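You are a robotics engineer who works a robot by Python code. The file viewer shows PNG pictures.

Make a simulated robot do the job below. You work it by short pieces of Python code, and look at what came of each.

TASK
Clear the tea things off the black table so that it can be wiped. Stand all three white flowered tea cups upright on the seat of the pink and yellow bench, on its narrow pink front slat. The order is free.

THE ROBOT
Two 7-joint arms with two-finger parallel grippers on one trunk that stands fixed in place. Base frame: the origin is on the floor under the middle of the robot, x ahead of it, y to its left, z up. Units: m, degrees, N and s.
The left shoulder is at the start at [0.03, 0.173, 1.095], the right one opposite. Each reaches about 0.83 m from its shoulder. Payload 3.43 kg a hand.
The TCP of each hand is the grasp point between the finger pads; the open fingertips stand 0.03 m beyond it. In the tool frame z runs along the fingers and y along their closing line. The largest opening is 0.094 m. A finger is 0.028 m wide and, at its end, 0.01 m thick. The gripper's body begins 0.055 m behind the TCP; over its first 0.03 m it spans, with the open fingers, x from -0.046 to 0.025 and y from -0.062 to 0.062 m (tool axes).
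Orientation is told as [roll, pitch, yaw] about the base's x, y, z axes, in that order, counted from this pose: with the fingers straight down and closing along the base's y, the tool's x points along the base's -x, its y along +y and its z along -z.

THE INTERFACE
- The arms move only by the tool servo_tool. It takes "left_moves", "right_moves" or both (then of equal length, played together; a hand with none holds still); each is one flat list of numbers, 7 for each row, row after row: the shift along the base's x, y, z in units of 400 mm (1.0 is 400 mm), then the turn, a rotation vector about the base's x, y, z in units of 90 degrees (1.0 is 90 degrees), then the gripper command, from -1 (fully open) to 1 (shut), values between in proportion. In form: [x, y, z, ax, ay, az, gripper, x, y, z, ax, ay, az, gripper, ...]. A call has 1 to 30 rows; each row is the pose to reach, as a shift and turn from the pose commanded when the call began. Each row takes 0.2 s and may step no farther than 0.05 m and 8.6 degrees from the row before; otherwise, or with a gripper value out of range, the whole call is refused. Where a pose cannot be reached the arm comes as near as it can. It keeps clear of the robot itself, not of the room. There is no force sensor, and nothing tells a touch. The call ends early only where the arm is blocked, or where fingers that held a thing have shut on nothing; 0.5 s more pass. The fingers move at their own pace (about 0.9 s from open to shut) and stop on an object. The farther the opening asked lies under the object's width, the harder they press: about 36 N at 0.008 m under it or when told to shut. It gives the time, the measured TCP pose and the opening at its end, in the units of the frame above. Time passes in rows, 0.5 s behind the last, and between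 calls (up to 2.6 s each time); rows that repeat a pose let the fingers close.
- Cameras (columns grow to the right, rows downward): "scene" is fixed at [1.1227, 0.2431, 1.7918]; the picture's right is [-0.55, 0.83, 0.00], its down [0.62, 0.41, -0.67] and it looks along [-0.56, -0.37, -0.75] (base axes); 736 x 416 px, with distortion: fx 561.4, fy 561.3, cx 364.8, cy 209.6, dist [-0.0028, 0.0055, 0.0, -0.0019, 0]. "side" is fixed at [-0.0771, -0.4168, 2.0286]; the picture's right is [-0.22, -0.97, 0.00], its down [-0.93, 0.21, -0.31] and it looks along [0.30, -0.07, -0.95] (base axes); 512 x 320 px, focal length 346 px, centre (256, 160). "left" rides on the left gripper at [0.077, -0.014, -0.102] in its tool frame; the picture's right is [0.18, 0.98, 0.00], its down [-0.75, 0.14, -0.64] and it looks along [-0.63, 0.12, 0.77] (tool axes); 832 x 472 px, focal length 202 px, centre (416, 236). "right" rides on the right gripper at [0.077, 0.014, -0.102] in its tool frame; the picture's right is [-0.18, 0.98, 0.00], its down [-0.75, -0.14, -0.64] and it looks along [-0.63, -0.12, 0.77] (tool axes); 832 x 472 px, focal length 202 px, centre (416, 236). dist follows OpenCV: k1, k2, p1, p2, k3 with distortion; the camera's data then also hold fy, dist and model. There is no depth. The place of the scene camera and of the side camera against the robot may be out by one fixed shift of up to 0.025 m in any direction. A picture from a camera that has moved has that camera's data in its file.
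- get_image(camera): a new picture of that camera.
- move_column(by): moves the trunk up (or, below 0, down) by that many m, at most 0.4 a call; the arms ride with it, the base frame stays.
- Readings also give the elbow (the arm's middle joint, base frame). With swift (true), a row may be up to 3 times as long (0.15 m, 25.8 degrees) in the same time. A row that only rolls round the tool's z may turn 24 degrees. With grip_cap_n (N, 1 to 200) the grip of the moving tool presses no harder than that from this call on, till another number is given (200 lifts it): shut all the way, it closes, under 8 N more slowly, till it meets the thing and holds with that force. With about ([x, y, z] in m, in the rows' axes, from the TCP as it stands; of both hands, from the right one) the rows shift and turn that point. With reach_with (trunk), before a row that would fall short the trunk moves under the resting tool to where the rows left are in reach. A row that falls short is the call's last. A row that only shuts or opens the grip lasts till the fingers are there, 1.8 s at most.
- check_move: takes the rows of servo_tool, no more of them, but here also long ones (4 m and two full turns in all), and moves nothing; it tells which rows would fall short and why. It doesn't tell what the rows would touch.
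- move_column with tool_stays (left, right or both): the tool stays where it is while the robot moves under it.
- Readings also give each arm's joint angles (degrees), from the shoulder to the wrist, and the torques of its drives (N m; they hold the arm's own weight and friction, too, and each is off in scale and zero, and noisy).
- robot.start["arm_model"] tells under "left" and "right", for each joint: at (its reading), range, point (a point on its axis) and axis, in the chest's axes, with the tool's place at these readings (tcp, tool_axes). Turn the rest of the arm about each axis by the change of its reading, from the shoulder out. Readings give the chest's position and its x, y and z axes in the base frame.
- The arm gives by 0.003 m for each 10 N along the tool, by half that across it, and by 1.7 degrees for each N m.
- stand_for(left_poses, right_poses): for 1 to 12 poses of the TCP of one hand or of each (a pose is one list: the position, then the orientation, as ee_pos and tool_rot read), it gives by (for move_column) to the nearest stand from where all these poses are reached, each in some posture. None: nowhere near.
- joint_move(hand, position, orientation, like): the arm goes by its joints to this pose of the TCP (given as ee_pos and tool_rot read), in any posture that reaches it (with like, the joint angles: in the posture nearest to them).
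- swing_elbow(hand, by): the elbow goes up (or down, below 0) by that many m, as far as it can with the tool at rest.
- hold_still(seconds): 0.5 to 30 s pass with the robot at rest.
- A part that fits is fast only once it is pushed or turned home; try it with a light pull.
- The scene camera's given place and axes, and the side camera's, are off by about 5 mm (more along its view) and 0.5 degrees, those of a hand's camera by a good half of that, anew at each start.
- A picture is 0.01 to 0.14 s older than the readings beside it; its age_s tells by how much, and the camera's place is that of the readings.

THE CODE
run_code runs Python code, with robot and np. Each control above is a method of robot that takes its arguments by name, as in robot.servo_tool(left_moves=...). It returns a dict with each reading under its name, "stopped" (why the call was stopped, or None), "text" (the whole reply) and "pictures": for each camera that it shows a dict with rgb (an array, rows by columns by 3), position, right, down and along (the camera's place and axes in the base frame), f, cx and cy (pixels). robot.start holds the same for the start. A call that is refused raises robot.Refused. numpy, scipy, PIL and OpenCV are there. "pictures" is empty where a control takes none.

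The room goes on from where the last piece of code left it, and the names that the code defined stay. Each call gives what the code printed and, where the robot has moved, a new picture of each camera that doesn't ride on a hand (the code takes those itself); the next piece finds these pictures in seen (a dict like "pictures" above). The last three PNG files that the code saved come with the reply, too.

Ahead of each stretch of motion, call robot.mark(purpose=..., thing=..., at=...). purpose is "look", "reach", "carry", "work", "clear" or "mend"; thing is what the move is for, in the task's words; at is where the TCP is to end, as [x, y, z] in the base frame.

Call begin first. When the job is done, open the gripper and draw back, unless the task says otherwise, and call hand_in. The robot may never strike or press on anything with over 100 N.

Request:
begin()

```text
The code runs in /workdir/runs/start0.
t: 0.0
left_ee_pos: [0.4295, -0.0131, 1.0461]
left_tool_rot: [0.0, 0.0, 0.0]
left_opening: 0.094
left_joint angles: [-40.4, 34.8, -14.6, 96.1, -10.9, 59.9, 33.9]
left_joint torques: [-4.23, -14.01, 1.18, -5.14, 0.04, 0.09, 0.05]
left_elbow: [0.1968, 0.1344, 1.3695]
right_ee_pos: [0.3125, -0.4561, 1.0368]
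right_tool_rot: [0.0, -0.1, 0.0]
right_opening: 0.0938
right_joint angles: [30.8, 5.7, -7.1, 107.1, -18.2, 56.0, -29.0]
right_joint torques: [-2.48, -10.06, 1.72, -6.15, 0.1, -0.13, 0.13]
right_elbow: [0.0862, -0.3185, 1.3789]
trunk travel left (down, up): [-0.212, 0.198]
chest position: [-0.0008, -0.0, 1.0948]
chest axes: [[1.0, 0.0, 0.0], [0.0, 1.0, 0.0], [0.0, 0.0, 1.0]]
at 0 s; pictures: scene, side
```

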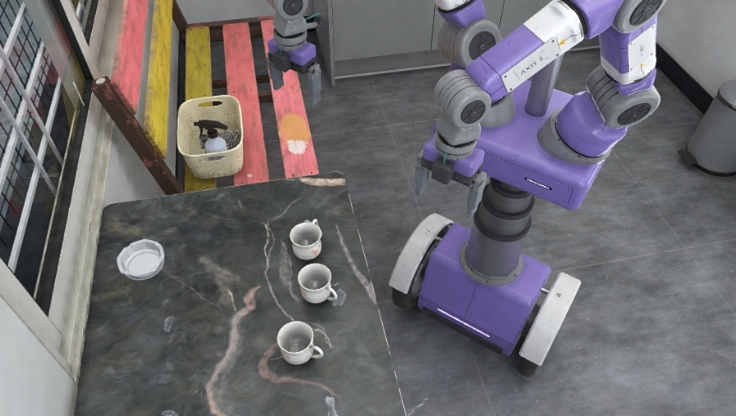

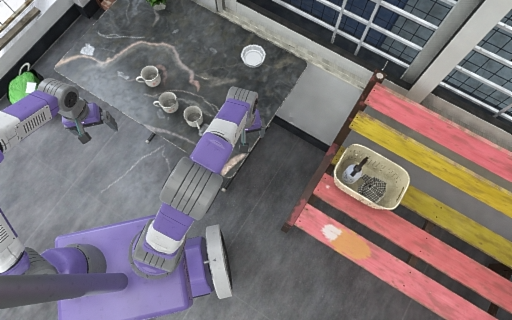

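```python
import cv2, json
from PIL import Image
print(robot.start.keys())
print(robot.start['arm_model'])
P={}
for c in ['scene','side','left','right']:
    r=robot.get_image(camera=c)
    P[c]=r['pictures'][c]
    print(c,{k:v for k,v in P[c].items() if k!='rgb'})
def save(img,name,s=1,box=None):
    if box is not None: img=img[box[1]:box[3],box[0]:box[2]]
    Image.fromarray(cv2.resize(img,None,fx=s,fy=s,interpolation=cv2.INTER_CUBIC)).save(name)
save(P['scene']['rgb'],'scene.png',2)
save(P['left']['rgb'],'left.png',2)
save(P['right']['rgb'],'right.png',2)
save(P['side']['rgb'],'side.png',3)
```

```text
dict_keys(['stopped', 'text', 't', 'left_ee_pos', 'left_tool_rot', 'left_opening', 'left_joint angles', 'left_joint torques', 'left_elbow', 'right_ee_pos', 'right_tool_rot', 'right_opening', 'right_joint angles', 'right_joint torques', 'right_elbow', 'trunk travel left (down, up)', 'chest position', 'chest axes', 'pictures', 'arm_model'])
{'left': {'at': [-40.36, 34.81, -14.56, 96.12, -10.93, 59.87, 33.95], 'range': [[-129.0, 129.0], [-84.0, 118.0], [-147.0, 147.0], [2.0, 147.0], [-164.0, 164.0], [-115.0, 115.0], [-172.0, 172.0]], 'point': [[0.03, 0.1192, -0.1485], [0.03, 0.1734, 0.0], [0.0721, 0.1671, 0.0869], [0.1975, 0.1347, 0.2751], [0.2841, 0.0846, 0.2574], [0.4293, -0.0132, 0.1559], [0.4293, -0.0132, 0.0859]], 'axis': [[0.0, 0.3429, 0.9394], [0.6477, 0.7157, -0.2613], [-0.435, 0.0658, -0.8981], [0.4695, 0.8676, -0.1639], [-0.7176, 0.4831, 0.5017], [0.5585, 0.8295, 0.0001], [-0.0003, 0.0001, 1.0]], 'slides': [False, False, False, False, False, False, False], 'tcp': [0.4294, -0.0132, -0.0491], 'tool_axes': [[-1.0, 0.0001, -0.0003], [0.0001, 1.0, -0.0001], [0.0003, -0.0001, -1.0]]}, 'right': {'at': [30.76, 5.71, -7.13, 107.09, -18.21, 56.05, -29.03], 'range': [[-129.0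, 129.0], [-84.0, 118.0], [-147.0, 147.0], [2.0, 147.0], [-164.0, 164.0], [-115.0, 115.0], [-172.0, 172.0]], 'point': [[0.03, -0.1192, -0.1485], [0.03, -0.1734, 0.0], [0.0383, -0.2111, 0.0887], [0.0854, -0.318, 0.285], [0.1656, -0.3752, 0.2598], [0.3123, -0.4567, 0.1467], [0.3123, -0.4567, 0.0767]], 'axis': [[0.0, 0.3429, -0.9394], [0.5114, 0.8072, 0.2947], [0.0855, -0.389, 0.9173], [0.6136, 0.7459, 0.2591], [0.7252, -0.4025, -0.5586], [0.4853, 0.8744, 0.0], [-0.0001, 0.0, -1.0]], 'slides': [False, False, False, False, False, False, False], 'tcp': [0.3123, -0.4567, -0.0583], 'tool_axes': [[-1.0, 0.0, 0.0001], [0.0, 1.0, 0.0], [-0.0001, 0.0, -1.0]]}}
scene {'position': array([1.1227, 0.2431, 1.7918]), 'right': array([-0.5522,  0.8337,  0.    ]), 'down': array([ 0.6212,  0.4114, -0.667 ]), 'along': array([-0.5561, -0.3683, -0.7451]), 'f': 561.4, 'cx': 364.8, 'cy': 209.6, 'fy': 561.3, 'dist': array([-0.0028,  0.0055,  0.    , -0.0019,  0.    ]), 'model': 'radial', 'age_s': 0.074}
side {'position': array([-0.0771, -0.4168,  2.0286]), 'right': array([-0.2243, -0.9745,  0.    ]), 'down': array([-0.9271,  0.2134, -0.3083]), 'along': array([ 0.3004, -0.0692, -0.9513]), 'f': 345.6, 'cx': 256.0, 'cy': 160.0, 'age_s': 0.08}
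left {'position': array([ 0.351 , -0.028 ,  1.1473]), 'right': array([-1.844e-01,  9.828e-01,  1.000e-04]), 'down': array([0.7539, 0.1414, 0.6415]), 'along': array([ 0.6305,  0.1185, -0.7671]), 'f': 201.8, 'cx': 416.0, 'cy': 236.0, 'age_s': 0.025}
right {'position': array([ 0.2356, -0.443 ,  1.1394]), 'right': array([0.185 , 0.9827, 0.0019]), 'down': array([ 0.7527, -0.1429,  0.6426]), 'along': array([ 0.6318, -0.1175, -0.7661]), 'f': 201.8, 'cx': 416.0, 'cy': 236.0, 'age_s': 0.02}
at 0 s; pictures: left.png, right.png, side.png
```

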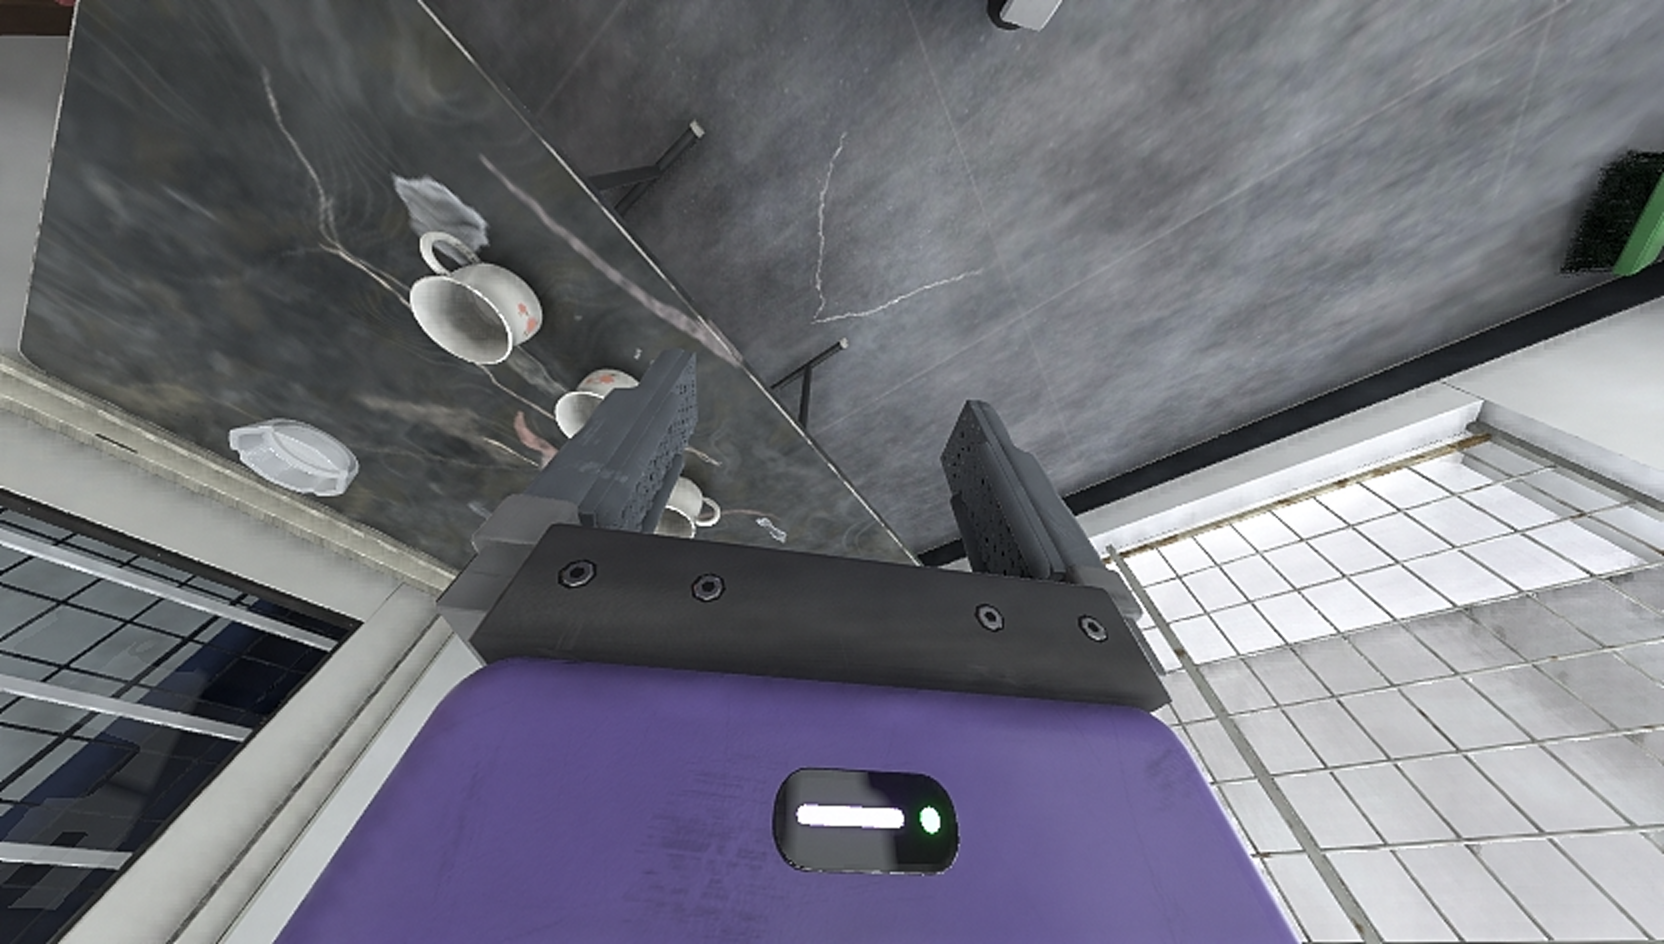

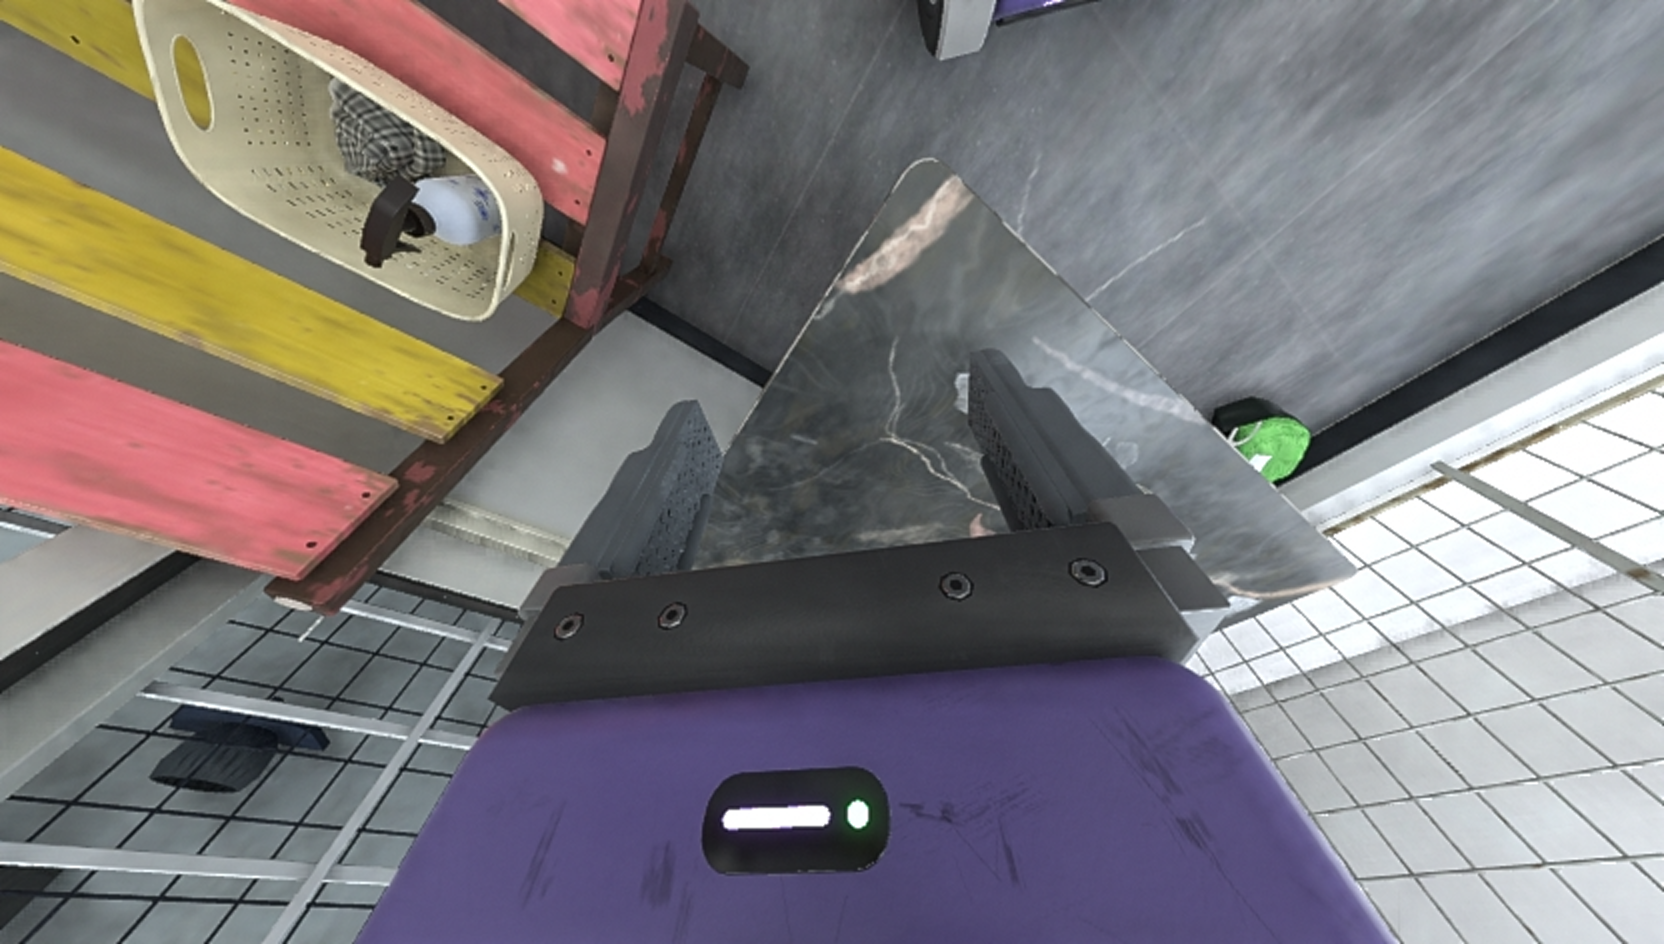

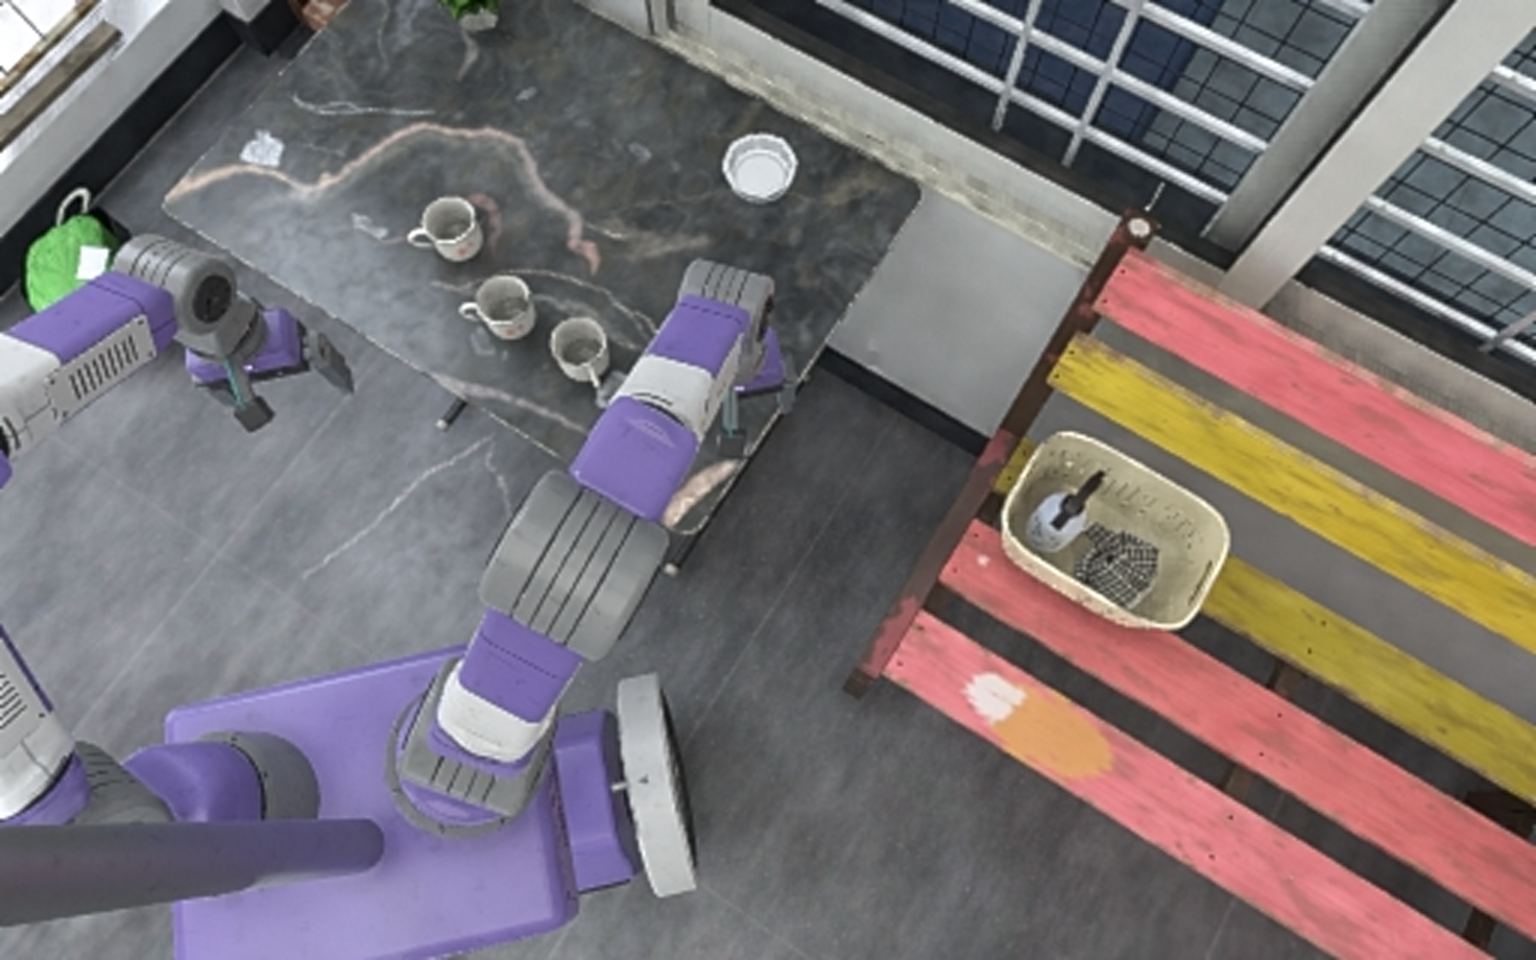

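```python
def crop(img,name,box,s,grid=10):
    x0,y0,x1,y1=box
    im=cv2.resize(img[y0:y1,x0:x1],None,fx=s,fy=s,interpolation=cv2.INTER_CUBIC).copy()
    if grid:
        for x in range((x0//grid+1)*grid,x1,grid):
            X=int((x-x0+0.5)*s); cv2.line(im,(X,0),(X,8),(255,255,0),1); cv2.putText(im,str(x),(X-12,20),0,0.4,(255,255,0),1)
        for y in range((y0//grid+1)*grid,y1,grid):
            Y=int((y-y0+0.5)*s); cv2.line(im,(0,Y),(8,Y),(255,255,0),1); cv2.putText(im,str(y),(10,Y+4),0,0.4,(255,255,0),1)
    Image.fromarray(im).save(name)
crop(P['scene']['rgb'],'a.png',(250,200,370,380),7)
crop(P['side']['rgb'],'b.png',(120,50,220,150),10)
crop(P['scene']['rgb'],'c.png',(80,0,380,220),5,20)
```

```text
at 0 s; pictures: a.png, b.png, c.png
```

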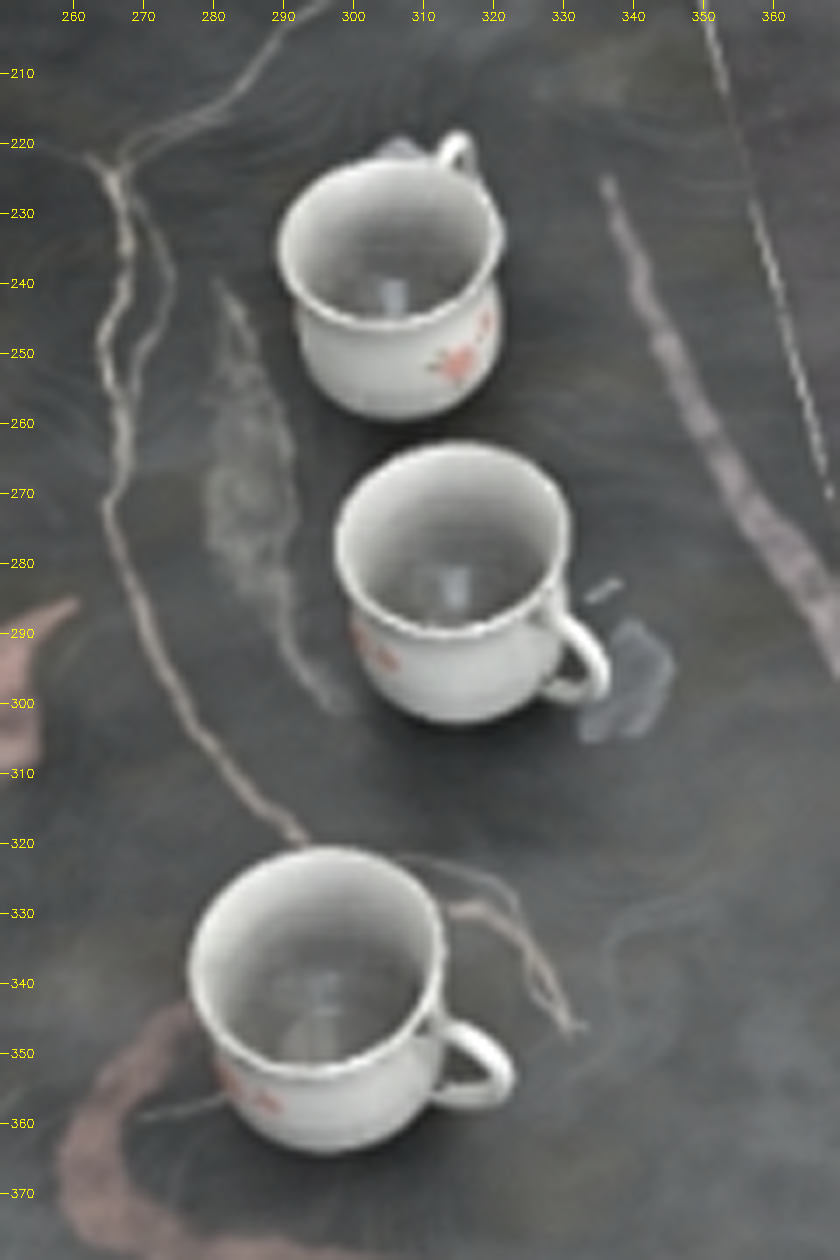

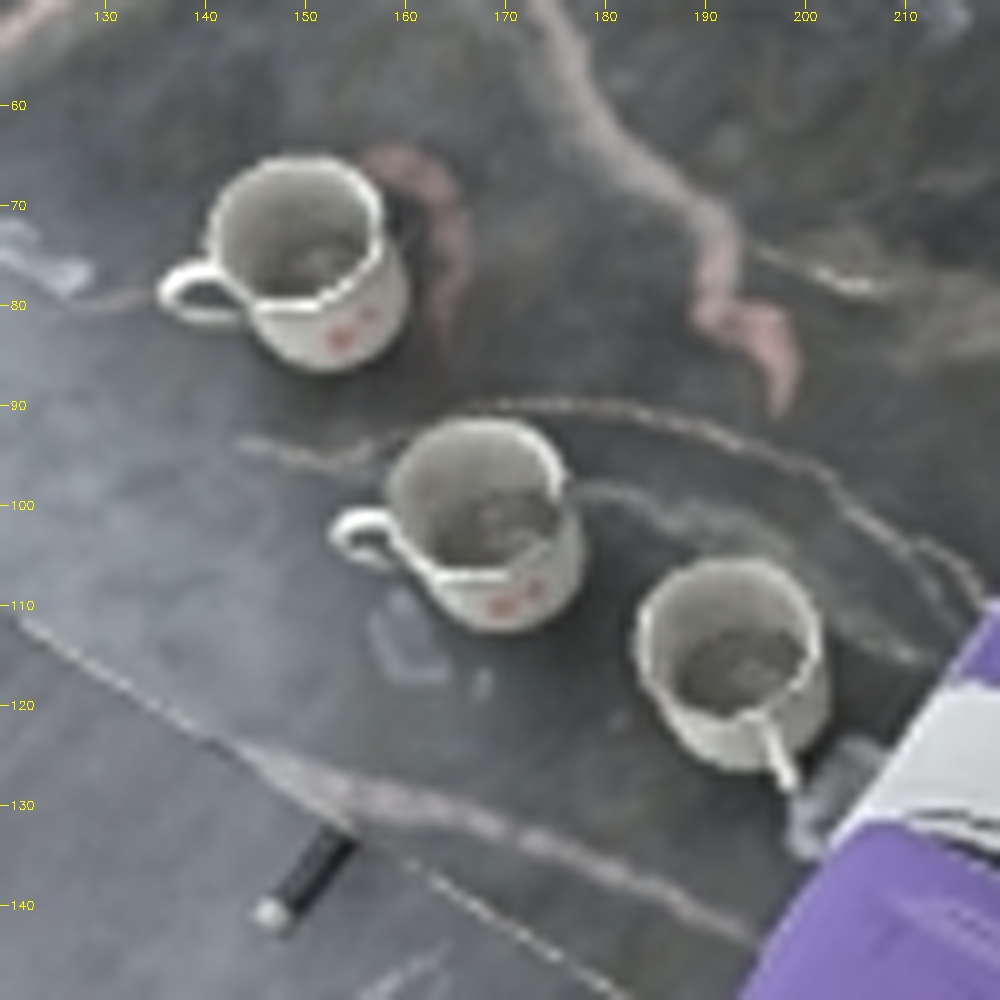

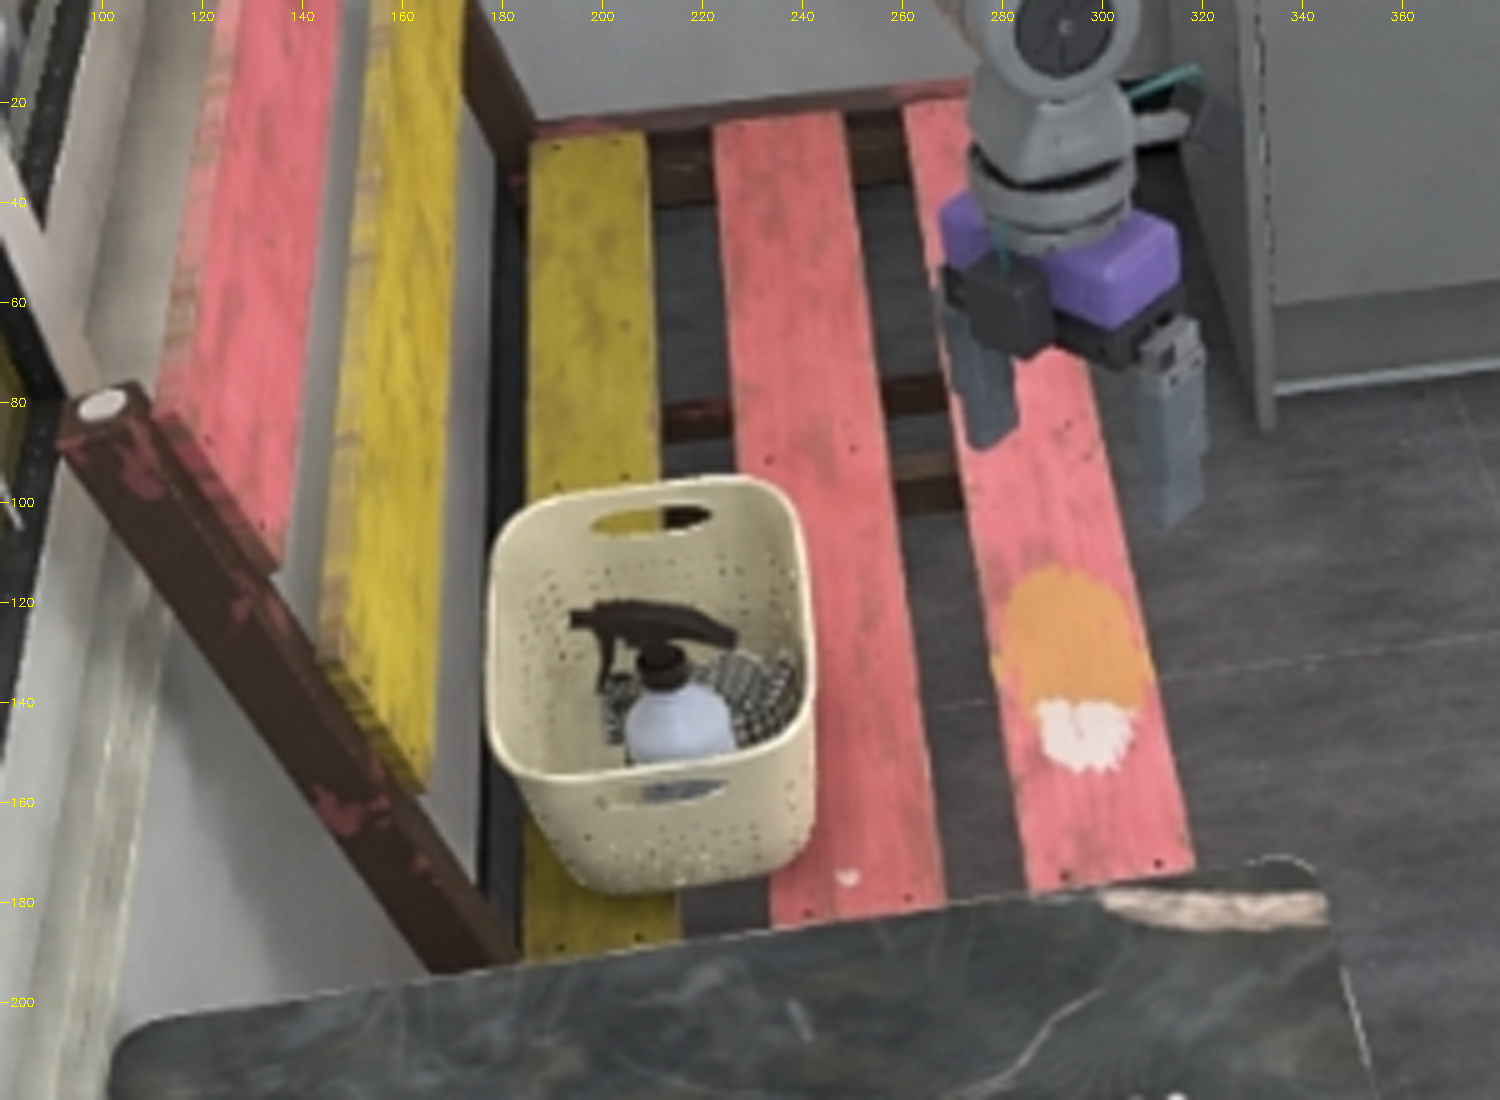

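```python
crop(P['side']['rgb'],'a.png',(270,130,450,310),7)
crop(P['right']['rgb'],'b.png',(200,0,520,180),5,20)
crop(P['left']['rgb'],'c.png',(100,20,380,280),5,20)
```

```text
at 0 s; pictures: a.png, b.png, c.png
```

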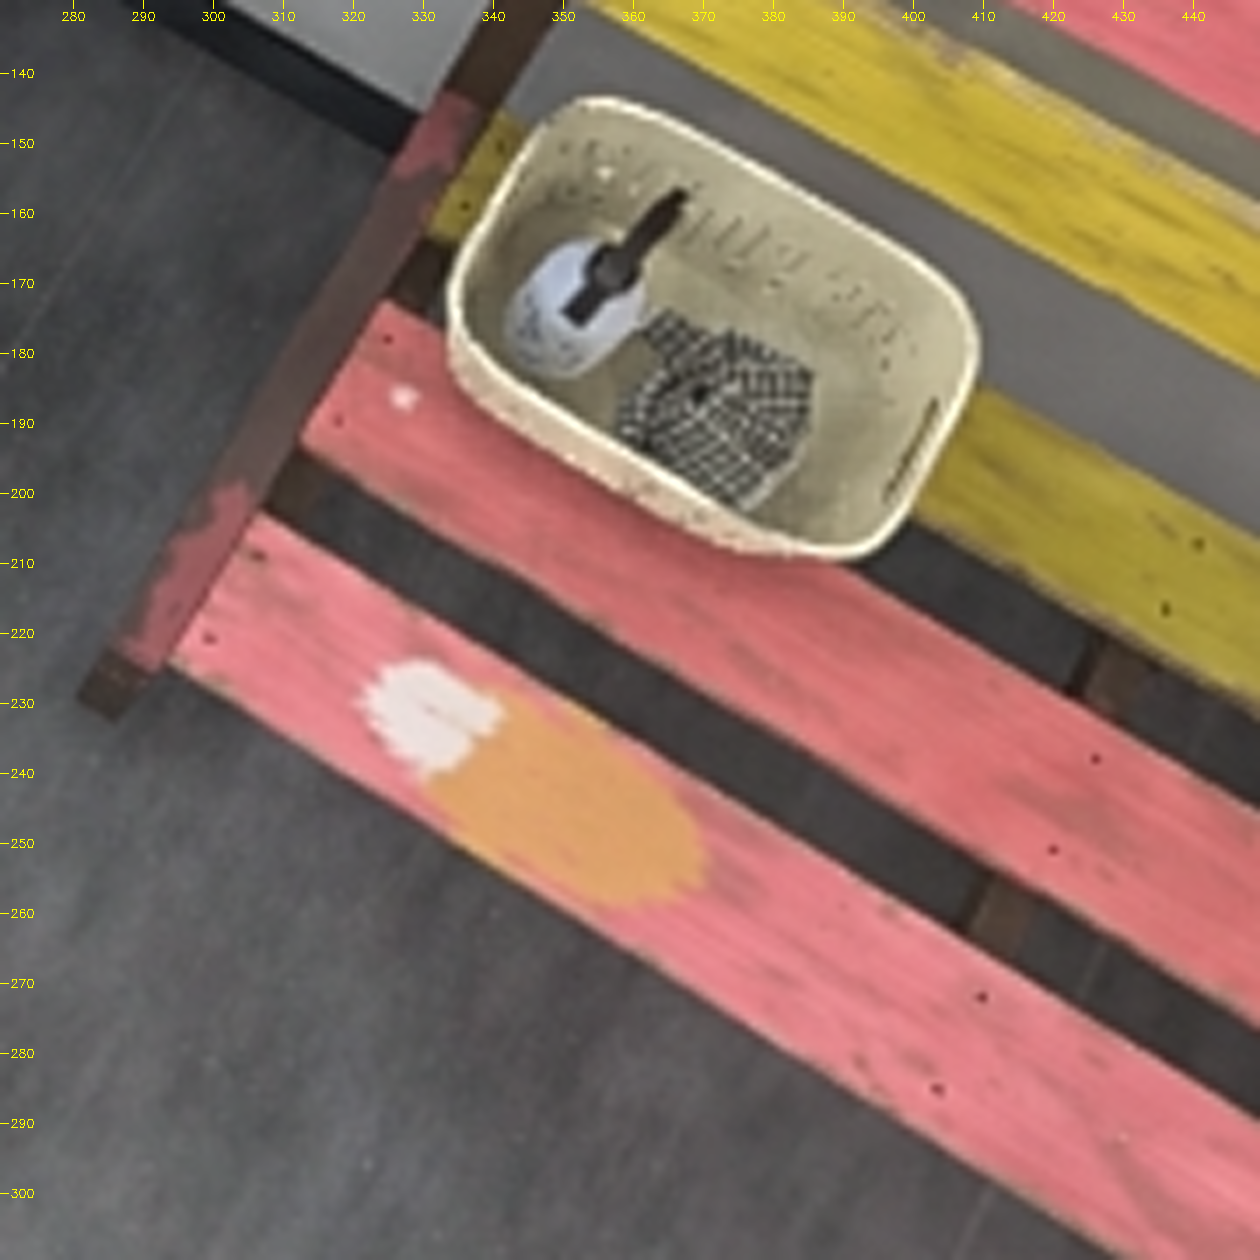

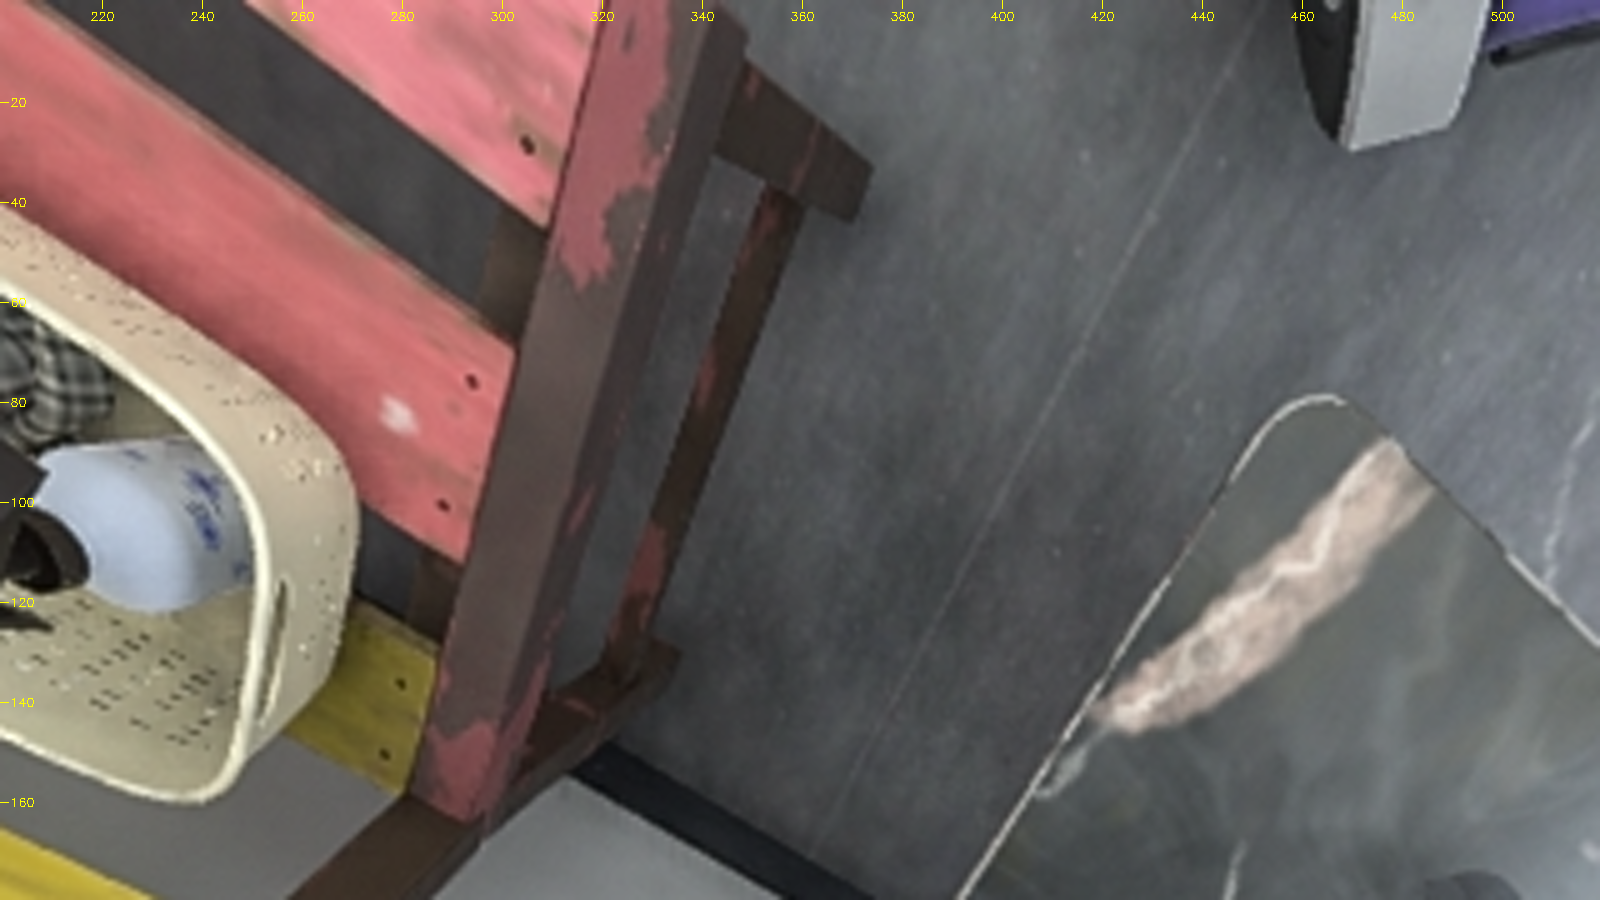

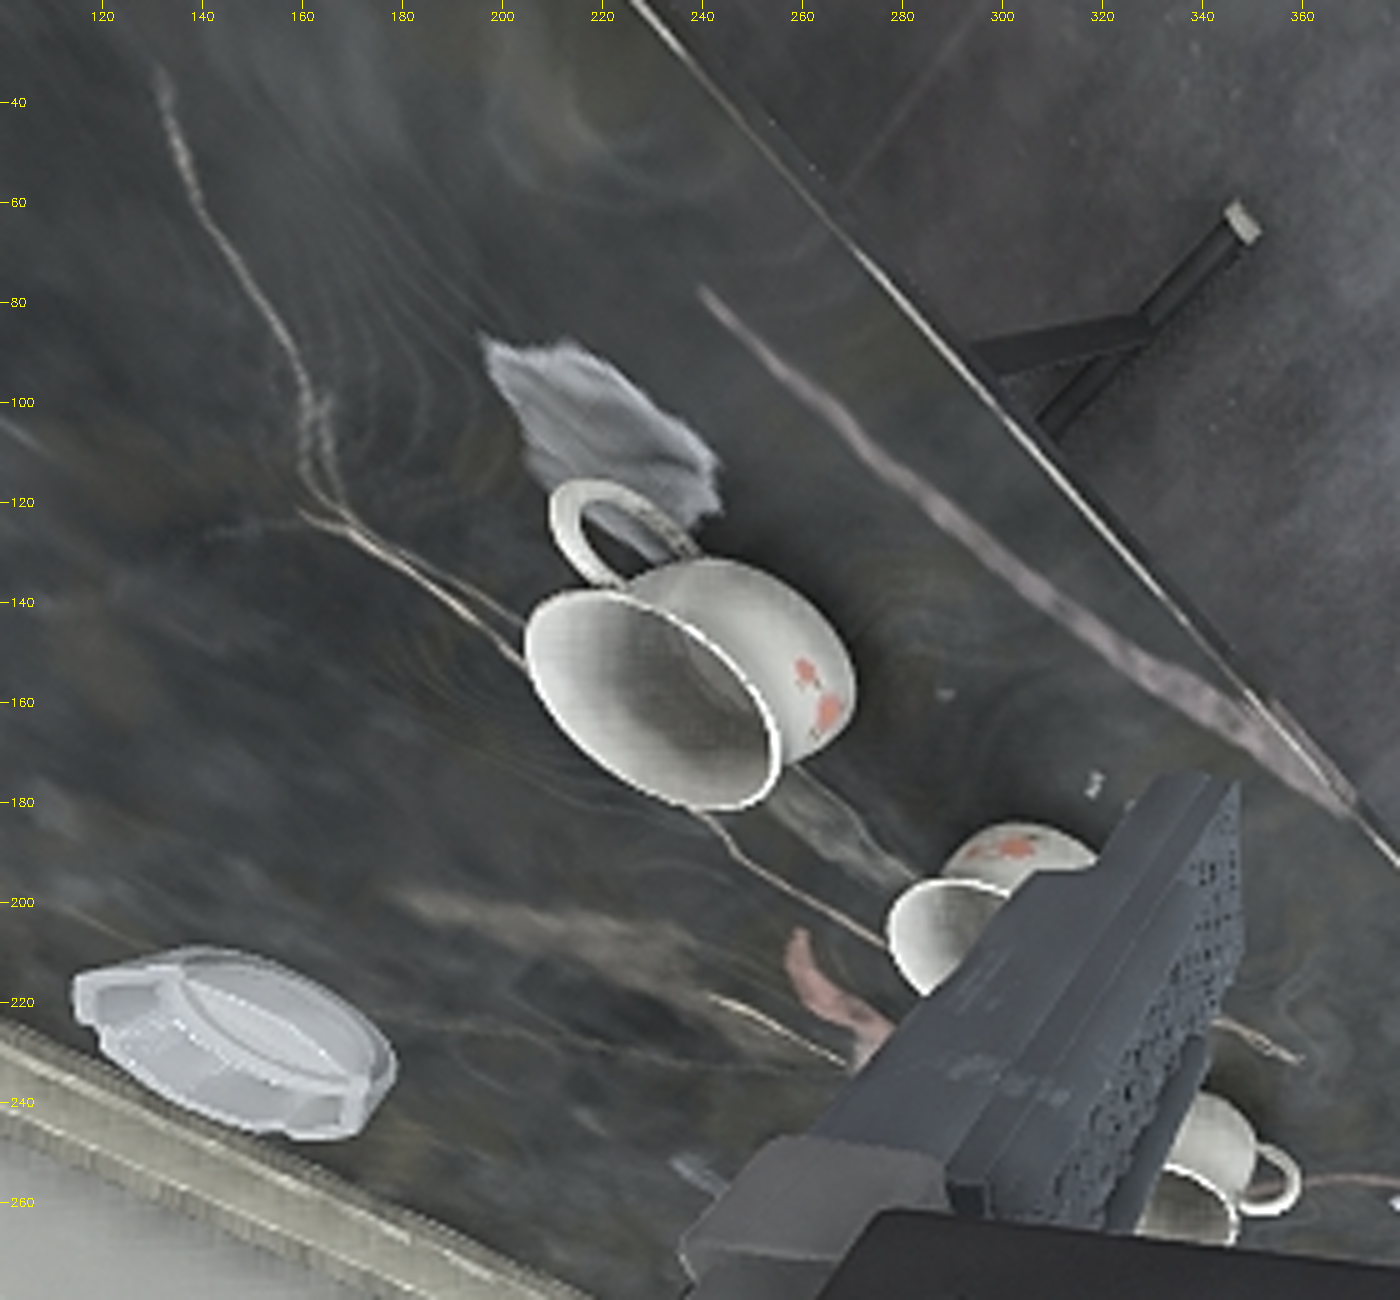

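```python
from scipy.optimize import least_squares
from scipy.spatial.transform import Rotation as Rot
def camR(c): 
    M=np.array([c['right'],c['down'],c['along']]); U,S,V=np.linalg.svd(M); return U@V
def proj(c,X,d=None):
    X=np.atleast_2d(X); R=camR(c); p=np.array(c['position'])
    if d is not None: p=p+d[:3]; R=R@Rot.from_rotvec(d[3:]).as_matrix().T
    Y=(X-p)@R.T; x=Y[:,0]/Y[:,2]; y=Y[:,1]/Y[:,2]
    if 'dist' in c:
        k1,k2,p1,p2,k3=c['dist']; r2=x*x+y*y; q=1+k1*r2+k2*r2**2+k3*r2**3
        x,y=x*q+2*p1*x*y+p2*(r2+2*x*x), y*q+p1*(r2+2*y*y)+2*p2*x*y
    return np.stack([c['f']*x+c['cx'],c.get('fy',c['f'])*y+c['cy']],1)
def ray(c,uv,d=None):
    R=camR(c); p=np.array(c['position'])
    if d is not None: p=p+d[:3]; R=R@Rot.from_rotvec(d[3:]).as_matrix().T
    K=np.array([[c['f'],0,c['cx']],[0,c.get('fy',c['f']),c['cy']],[0,0,1]])
    xy=cv2.undistortPoints(np.array([[uv]],float),K,np.array(c.get('dist',np.zeros(5)),float))[0,0]
    v=R.T@np.array([xy[0],xy[1],1]); return p,v/np.linalg.norm(v)
def onz(c,uv,z,d=None):
    p,v=ray(c,uv,d); return p+v*(z-p[2])/v[2]
def tri(rs):
    A=sum(np.eye(3)-np.outer(v,v) for p,v in rs); b=sum((np.eye(3)-np.outer(v,v))@p for p,v in rs); return np.linalg.solve(A,b)
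def cc(x0,y0,s): return lambda X,Y:(x0+X/s,y0+Y/s)
sb=cc(270,130,7); cb=cc(80,0,5); rb=cc(200,0,5); ct=cc(250,200,7); lt=cc(100,20,5); st=cc(120,50,10); r2=cc(0,0,2)
obs={
'f_nf':{'side':sb(210,638),'scene':cb(1159,863)},
'f_nr':{'side':sb(258,556),'scene':cb(1066,876),'right':rb(527,145)},
'm_nf':{'side':sb(338,421),'scene':cb(908,898),'right':rb(472,381)},
'm_nr':{'side':sb(388,339),'scene':cb(808,913),'right':rb(443,505)},
'y_nf':{'side':sb(465,206),'scene':cb(639,937),'right':rb(401,684)},
'y_nr':{'side':sb(500,147),'scene':cb(560,947),'right':rb(384,754)},
'spot':{'side':sb(402,397),'scene':cb(848,877),'right':rb(398,414)},
'f_mf':{'side':sb(937,1089),'scene':cb(1068,425)},
'm_mf':{'side':sb(1053,850),'scene':cb(854,448)},
'm_mr':{'side':sb(1096,759),'scene':cb(769,459)},
'y_mf':{'side':sb(1166,608),'scene':cb(626,476)},
't_fork':{'scene':ct(90,157),'left':lt(300,512),'right':r2(880,438)},
't_pink':{'scene':ct(607,178),'left':lt(702,288),'right':r2(1035,340)},
't_red':{'scene':ct(78,602),'left':lt(802,930),'side':st(778,415)},
't_speck':{'scene':ct(604,592),'left':lt(1095,785),'side':st(483,683)},
't_end':{'scene':ct(580,1030),'left':lt(1300,1060),'side':st(240,443)},
'foot':{'left':lt(1242,222),'side':st(271,913)},
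'flA':{'scene':ct(455,366),'left':lt(828,712)},
'flB':{'side':st(503,606),'left':lt(1015,848)},
}
cams=['scene','side','left','right']; names=list(obs)
X0=np.array([tri([ray(P[c],uv) for c,uv in obs[n].items()]) for n in names])
def res(x):
    D=x[:24].reshape(4,6); X=x[27:-1].reshape(-1,3); sh=x[24:27]; r=[]
    for i,n in enumerate(names):
        for c,uv in obs[n].items(): r+=list((proj(P[c],X[i],D[cams.index(c)])[0]-uv)/(0.8 if n[0]=='t' else 0.4))
        if n[:2]=='t_': r.append((X[i,2]-x[-1])/0.0005)
    for k in range(4):
        if k<2: r+=list((D[k,:3]-sh)/0.010)+list(D[k,3:]/np.radians(0.4))
        else: r+=list(D[k,:3]/0.002)+list(D[k,3:]/np.radians(0.25))
    r+=list(sh/0.012)
    return np.array(r)
s=least_squares(res,np.r_[np.zeros(27),X0.ravel(),0.75],loss='soft_l1')
D={c:s.x[6*i:6*i+6] for i,c in enumerate(cams)}
np.set_printoptions(precision=4,suppress=True,linewidth=150)
for c in cams: print(c,D[c][:3],np.degrees(D[c][3:]))
X=s.x[27:-1].reshape(-1,3)
for i,n in enumerate(names): print(n,X0[i],X[i],[ (proj(P[c],X[i],D[c])[0]-uv).round(1) for c,uv in obs[n].items()])
print(s.x[-1],s.cost)
```

```text
scene [-0.0215  0.0081  0.0018] [ 0.0261 -0.0383 -0.1523]
side [-0.0237  0.0141 -0.    ] [ 0.1555 -0.1879  0.3818]
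left [ 0.0021 -0.0004 -0.0003] [ 0.0048 -0.0594  0.0664]
right [-0.0015  0.0002  0.0003] [-0.109   0.2456  0.0604]
f_nf [ 0.09   -0.6575  0.4623] [ 0.073  -0.6384  0.4716] [array([ 0.1, -0.1]), array([0.1, 0. ])]
f_nr [ 0.1294 -0.6968  0.4609] [ 0.1181 -0.6826  0.4724] [array([ 0.1, -0.3]), array([-0.1,  0. ]), array([ 0.1, -0.2])]
m_nf [ 0.2037 -0.7738  0.4571] [ 0.192  -0.7564  0.4727] [array([-0. , -0.1]), array([0.1, 0. ]), array([-0.1, -0. ])]
m_nr [ 0.2504 -0.8229  0.4537] [ 0.2381 -0.8034  0.4714] [array([-0.2,  0.1]), array([0. , 0.1]), array([-0.1,  0.1])]
y_nf [ 0.3296 -0.9027  0.4526] [ 0.3162 -0.8802  0.4728] [array([-0.1,  0. ]), array([-0.1, -0. ]), array([ 0. , -0.1])]
y_nr [ 0.3655 -0.9393  0.4527] [ 0.3514 -0.9157  0.4735] [array([-0.,  0.]), array([-0.,  0.]), array([-0.,  0.])]
spot [ 0.2096 -0.8213  0.4555] [ 0.1975 -0.803   0.4718] [array([0.2, 0.1]), array([ 0.3, -0. ]), array([0. , 0.2])]
f_mf [-0.2728 -1.0209  0.4565] [-0.2859 -0.9988  0.4671] [array([-0.,  0.]), array([-0., -0.])]
m_mf [-0.1555 -1.1421  0.4567] [-0.1685 -1.1178  0.4687] [array([ 0.1, -0.1]), array([0.1, 0. ])]
m_mr [-0.1089 -1.1898  0.4553] [-0.122  -1.1646  0.4678] [array([ 0., -0.]), array([0., 0.])]
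y_mf [-0.0296 -1.2678  0.4566] [-0.0431 -1.2411  0.4697] [array([-0.2,  0.2]), array([-0.2, -0.1])]
t_fork [ 0.5123 -0.4467  0.7542] [ 0.5027 -0.4367  0.7657] [array([-0.1, -0.3]), array([-0.2, -0.1]), array([0.7, 0.5])]
t_pink [ 0.4211 -0.2879  0.7592] [ 0.4138 -0.2823  0.7659] [array([-0.1,  0. ]), array([0.2, 0.2]), array([-0.3, -0.7])]
t_red [ 0.6642 -0.3388  0.7486] [ 0.6458 -0.3199  0.7658] [array([ 0.1, -0. ]), array([ 0. , -0.1]), array([ 0.1, -0.3])]
t_speck [ 0.569  -0.2002  0.7485] [ 0.5525 -0.1853  0.7658] [array([-0.1, -0.1]), array([ 0.4, -0.1]), array([ 0.3, -0.3])]
t_end [ 0.6997 -0.1163  0.7499] [ 0.6798 -0.1036  0.7658] [array([-0.2, -0.1]), array([0.5, 0.1]), array([0.5, 0.1])]
foot [ 0.3936 -0.1189  0.9033] [ 0.365  -0.1022  0.8545] [array([-0.1,  0.1]), array([-0.2, 17.4])]
flA [ 0.5354 -0.2797  0.7736] [ 0.5257 -0.2603  0.7981] [array([0.1, 0.1]), array([-0.1,  0. ])]
flB [ 0.592  -0.2211  0.7693] [ 0.5642 -0.2027  0.8033] [array([-0.1, -0.2]), array([ 0. , -0.1])]
0.7658239643977054 49.69480588200351
at 0 s; pictures: none, as the robot has not moved
```

```python
obs.pop('foot')
obs['foot2']={'left':r2(843,344),'side':st(271,913)}
obs['foot1']={'left':lt(1242,222),'side':(671/3,569/3)}
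names=list(obs)
X0=np.array([tri([ray(P[c],uv) for c,uv in obs[n].items()]) for n in names])
s=least_squares(res,np.r_[np.zeros(27),X0.ravel(),0.75],loss='soft_l1')
D={c:s.x[6*i:6*i+6] for i,c in enumerate(cams)}
for c in cams: print(c,D[c][:3],np.degrees(D[c][3:]))
X=s.x[27:-1].reshape(-1,3)
for i,n in enumerate(names): print(n,X[i],[ (proj(P[c],X[i],D[c])[0]-uv).round(1) for c,uv in obs[n].items()])
zt=s.x[-1];print(zt,s.cost)
rim={'A':{'scene':[ct(*p) for p in [(278,250),(300,195),(345,166),(400,156),(460,172),(495,205),(503,240),(480,292),(440,320),(385,331),(325,318),(290,287)]],
 'side':[st(*p) for p in [(636,640),(660,585),(730,558),(795,580),(822,635),(800,692),(730,722),(665,700)]],
 'left':[lt(*p) for p in [(524,650),(540,606),(590,589),(660,605),(730,655),(772,715),(781,760),(765,798),(725,811),(660,796),(590,755),(540,700)]]},
'B':{'scene':[ct(*p) for p in [(335,545),(355,490),(400,453),(460,441),(520,456),(560,495),(570,535),(550,590),(505,627),(445,640),(385,625),(348,590)]],
 'side':[st(*p) for p in [(388,497),(412,445),(480,418),(540,438),(566,490),(545,550),(475,582),(412,556)]],
 'left':[lt(*p) for p in [(888,935),(903,893),(945,878),(995,885),(903,972)]]},
'C':{'scene':[ct(*p) for p in [(189,968),(212,902),(265,858),(325,846),(390,863),(432,905),(445,955),(425,1020),(375,1065),(310,1080),(245,1063),(203,1020)]],
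 'side':[st(*p) for p in [(208,240),(235,182),(305,155),(362,175),(385,228),(360,283),(290,311),(232,292)]],
 'left':[lt(*p) for p in [(1180,1166),(1215,1185),(1238,1225)]]}}
def rres(x):
    r=[]
    for i,k in enumerate('ABC'):
        for c,pts in rim[k].items():
            for uv in pts:
                q=onz(P[c],uv,x[6],D[c]); r.append(np.linalg.norm(q[:2]-x[2*i:2*i+2])-x[7])
    return np.array(r)*1000
f=least_squares(rres,[0.52,-0.3,0.59,-0.22,0.72,-0.17,0.83,0.035]); print(f.x,np.std(f.fun))
cup={k:f.x[2*i:2*i+2] for i,k in enumerate('ABC')}; zr=f.x[6]
H={'A':{'scene':ct(460,135),'side':st(790,785),'left':lt(565,490)},'B':{'scene':ct(605,680),'side':st(335,535)},'C':{'scene':ct(510,1080),'side':st(163,292),'left':lt(1298,1190)}}
for k in 'ABC':
    h=tri([ray(P[c],uv,D[c]) for c,uv in H[k].items()]); d=h[:2]-cup[k]; print(k,h,np.linalg.norm(d),np.degrees(np.arctan2(d[1],d[0])))
zb=0.472
for nm,pts in {'front':[(168,661),(600,922),(1100,1240)],'rear':[(260,511),(720,780),(1250,1115)]}.items():
    print(nm,[onz(P['side'],sb(*p),zb,D['side']) for p in pts])
for nm,pts in {'front':[(1195,865),(1140,610),(1090,380)],'rear':[(1030,888),(985,600),(905,110)]}.items():
    print(nm,[onz(P['scene'],cb(*p),zb,D['scene']) for p in pts])
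print('table',[onz(P['side'],(u/3,v/3),zt,D['side']) for u,v in [(163,207),(690,540),(925,185),(440,378)]])
```

```text
scene [-0.0169  0.0068  0.0003] [ 0.0111  0.081  -0.2243]
side [-0.0121  0.0121 -0.0017] [0.2149 0.1176 0.2884]
left [0.0015 0.0001 0.0001] [-0.018  -0.2517  0.0484]
right [-0.0011 -0.0003 -0.0001] [-0.1265  0.1564  0.0503]
f_nf [ 0.0752 -0.6379  0.4741] [array([-0.,  0.]), array([-0., -0.])]
f_nr [ 0.12   -0.6821  0.4747] [array([ 0.1, -0.2]), array([-0.2,  0. ]), array([ 0.1, -0.2])]
m_nf [ 0.1935 -0.7558  0.4748] [array([-0., -0.]), array([0., 0.]), array([-0.,  0.])]
m_nr [ 0.2395 -0.8029  0.4733] [array([-0.2,  0.1]), array([0. , 0.1]), array([-0.1,  0.1])]
y_nf [ 0.3173 -0.8797  0.4745] [array([-0., -0.]), array([-0.1, -0. ]), array([ 0. , -0.1])]
y_nr [ 0.3524 -0.9152  0.475 ] [array([ 0. , -0.1]), array([0., 0.]), array([-0., -0.])]
spot [ 0.199  -0.8023  0.4739] [array([0.2, 0.1]), array([ 0.3, -0. ]), array([0. , 0.2])]
f_mf [-0.283  -0.9966  0.4713] [array([-0.,  0.]), array([-0.1, -0. ])]
m_mf [-0.1661 -1.1153  0.4726] [array([ 0.1, -0.1]), array([0.1, 0. ])]
m_mr [-0.1198 -1.162   0.4716] [array([ 0.1, -0.1]), array([0.1, 0. ])]
y_mf [-0.0412 -1.2384  0.4733] [array([-0.1,  0.1]), array([-0.2, -0. ])]
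t_fork [ 0.5037 -0.4379  0.7652] [array([-0. , -0.4]), array([-0.1, -0.1]), array([0.4, 0.5])]
t_pink [ 0.4147 -0.283   0.7654] [array([ 0.1, -0.1]), array([0.1, 0.3]), array([-0.5, -0.8])]
t_red [ 0.6477 -0.3212  0.7653] [array([-0.1, -0. ]), array([ 0. , -0.1]), array([-0.2, -0.2])]
t_speck [ 0.5543 -0.1862  0.7653] [array([-0.1, -0.1]), array([0.1, 0. ]), array([-0.1,  0. ])]
t_end [ 0.682  -0.1046  0.7653] [array([-0.2, -0. ]), array([ 0.2, -0. ]), array([-0. ,  0.2])]
flA [ 0.5271 -0.2615  0.7972] [array([0.1, 0.1]), array([-0.1,  0. ])]
flB [ 0.5677 -0.2048  0.7999] [array([0., 0.]), array([-0.,  0.])]
foot2 [0.7942 0.0856 0.052 ] [array([-0.,  0.]), array([-0.,  0.])]
foot1 [ 0.4016 -0.312   0.0229] [array([-0.,  0.]), array([-0.,  0.])]
0.7653311776430819 5.317006509305835
[ 0.5184 -0.2912  0.5987 -0.2066  0.7309 -0.1538  0.8307  0.0351] 0.5841863972404769
A [ 0.4617 -0.3043  0.8179] 0.05815269107079754 -167.0011074363092
B [ 0.6053 -0.1474  0.8131] 0.059509839929230555 83.63692817965898
C [ 0.7248 -0.0952  0.8134] 0.058968207224513125 95.95009224670603
front [array([ 0.0672, -0.6084,  0.472 ]), array([-0.1456, -0.8278,  0.472 ]), array([-0.3837, -1.0616,  0.472 ])]
rear [array([ 0.1475, -0.6909,  0.472 ]), array([-0.0804, -0.9272,  0.472 ]), array([-0.338, -1.175,  0.472])]
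front [array([ 0.0618, -0.618 ,  0.472 ]), array([-0.1314, -0.8105,  0.472 ]), array([-0.3399, -1.0185,  0.472 ])]
rear [array([ 0.1397, -0.6966,  0.472 ]), array([-0.0778, -0.9127,  0.472 ]), array([-0.5778, -1.4131,  0.472 ])]
table [array([0.8846, 0.2479, 0.7653]), array([ 0.2511, -0.3768,  0.7653]), array([ 0.6829, -0.8004,  0.7653]), array([ 0.5403, -0.098 ,  0.7653])]
at 0 s; pictures: none, as the robot has not moved
```

```python
prof=[(0.0,0.022),(0.006,0.027),(0.014,0.0315),(0.024,0.033),(0.035,0.032),(0.048,0.030),(0.057,0.031),(0.0655,0.035)]
def overlay(c,pts,box,s,d=None,col=(255,0,0)):
    x0,y0,x1,y1=box
    im=cv2.resize(c['rgb'][y0:y1,x0:x1],None,fx=s,fy=s,interpolation=cv2.INTER_CUBIC).copy()
    for u,v in proj(c,pts,d):
        if abs(u)<5000 and abs(v)<5000: cv2.circle(im,(int((u-x0)*s),int((v-y0)*s)),1,col,-1)
    return im
def cuppts(xy,z0,n=40,pr=None):
    a=np.linspace(0,2*np.pi,n,endpoint=False)
    return np.concatenate([np.c_[xy[0]+r*np.cos(a),xy[1]+r*np.sin(a),np.full(n,z0+h)] for h,r in (pr or prof)])
allp=np.concatenate([cuppts(cup[k],zt) for k in 'ABC'])
a=overlay(P['left'],allp,(195,105,285,195),9,D['left']); b=overlay(P['scene'],allp,(260,280,350,370),9,D['scene'])
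Image.fromarray(np.hstack([a,b])).save('a.png')
lp=np.array([P['left']['position'],robot.start['left_ee_pos'],np.array(robot.start['left_ee_pos'])+[0,0.047,-0.03],np.array(robot.start['left_ee_pos'])+[0,-0.047,-0.03]])
rp=np.array([P['right']['position'],robot.start['right_ee_pos'],np.array(robot.start['right_ee_pos'])+[0,0.047,-0.03],np.array(robot.start['right_ee_pos'])+[0,-0.047,-0.03]])
a=overlay(P['side'],lp,(40,70,130,160),9,D['side']); b=overlay(P['scene'],rp,(245,0,355,115),7,D['scene'])
Image.fromarray(np.hstack([a[:805],b])).save('b.png')
Image.fromarray(overlay(P['scene'],lp,(400,90,520,230),7,D['scene'])).save('c.png')
```

```text
at 0 s; pictures: a.png, b.png, c.png
```

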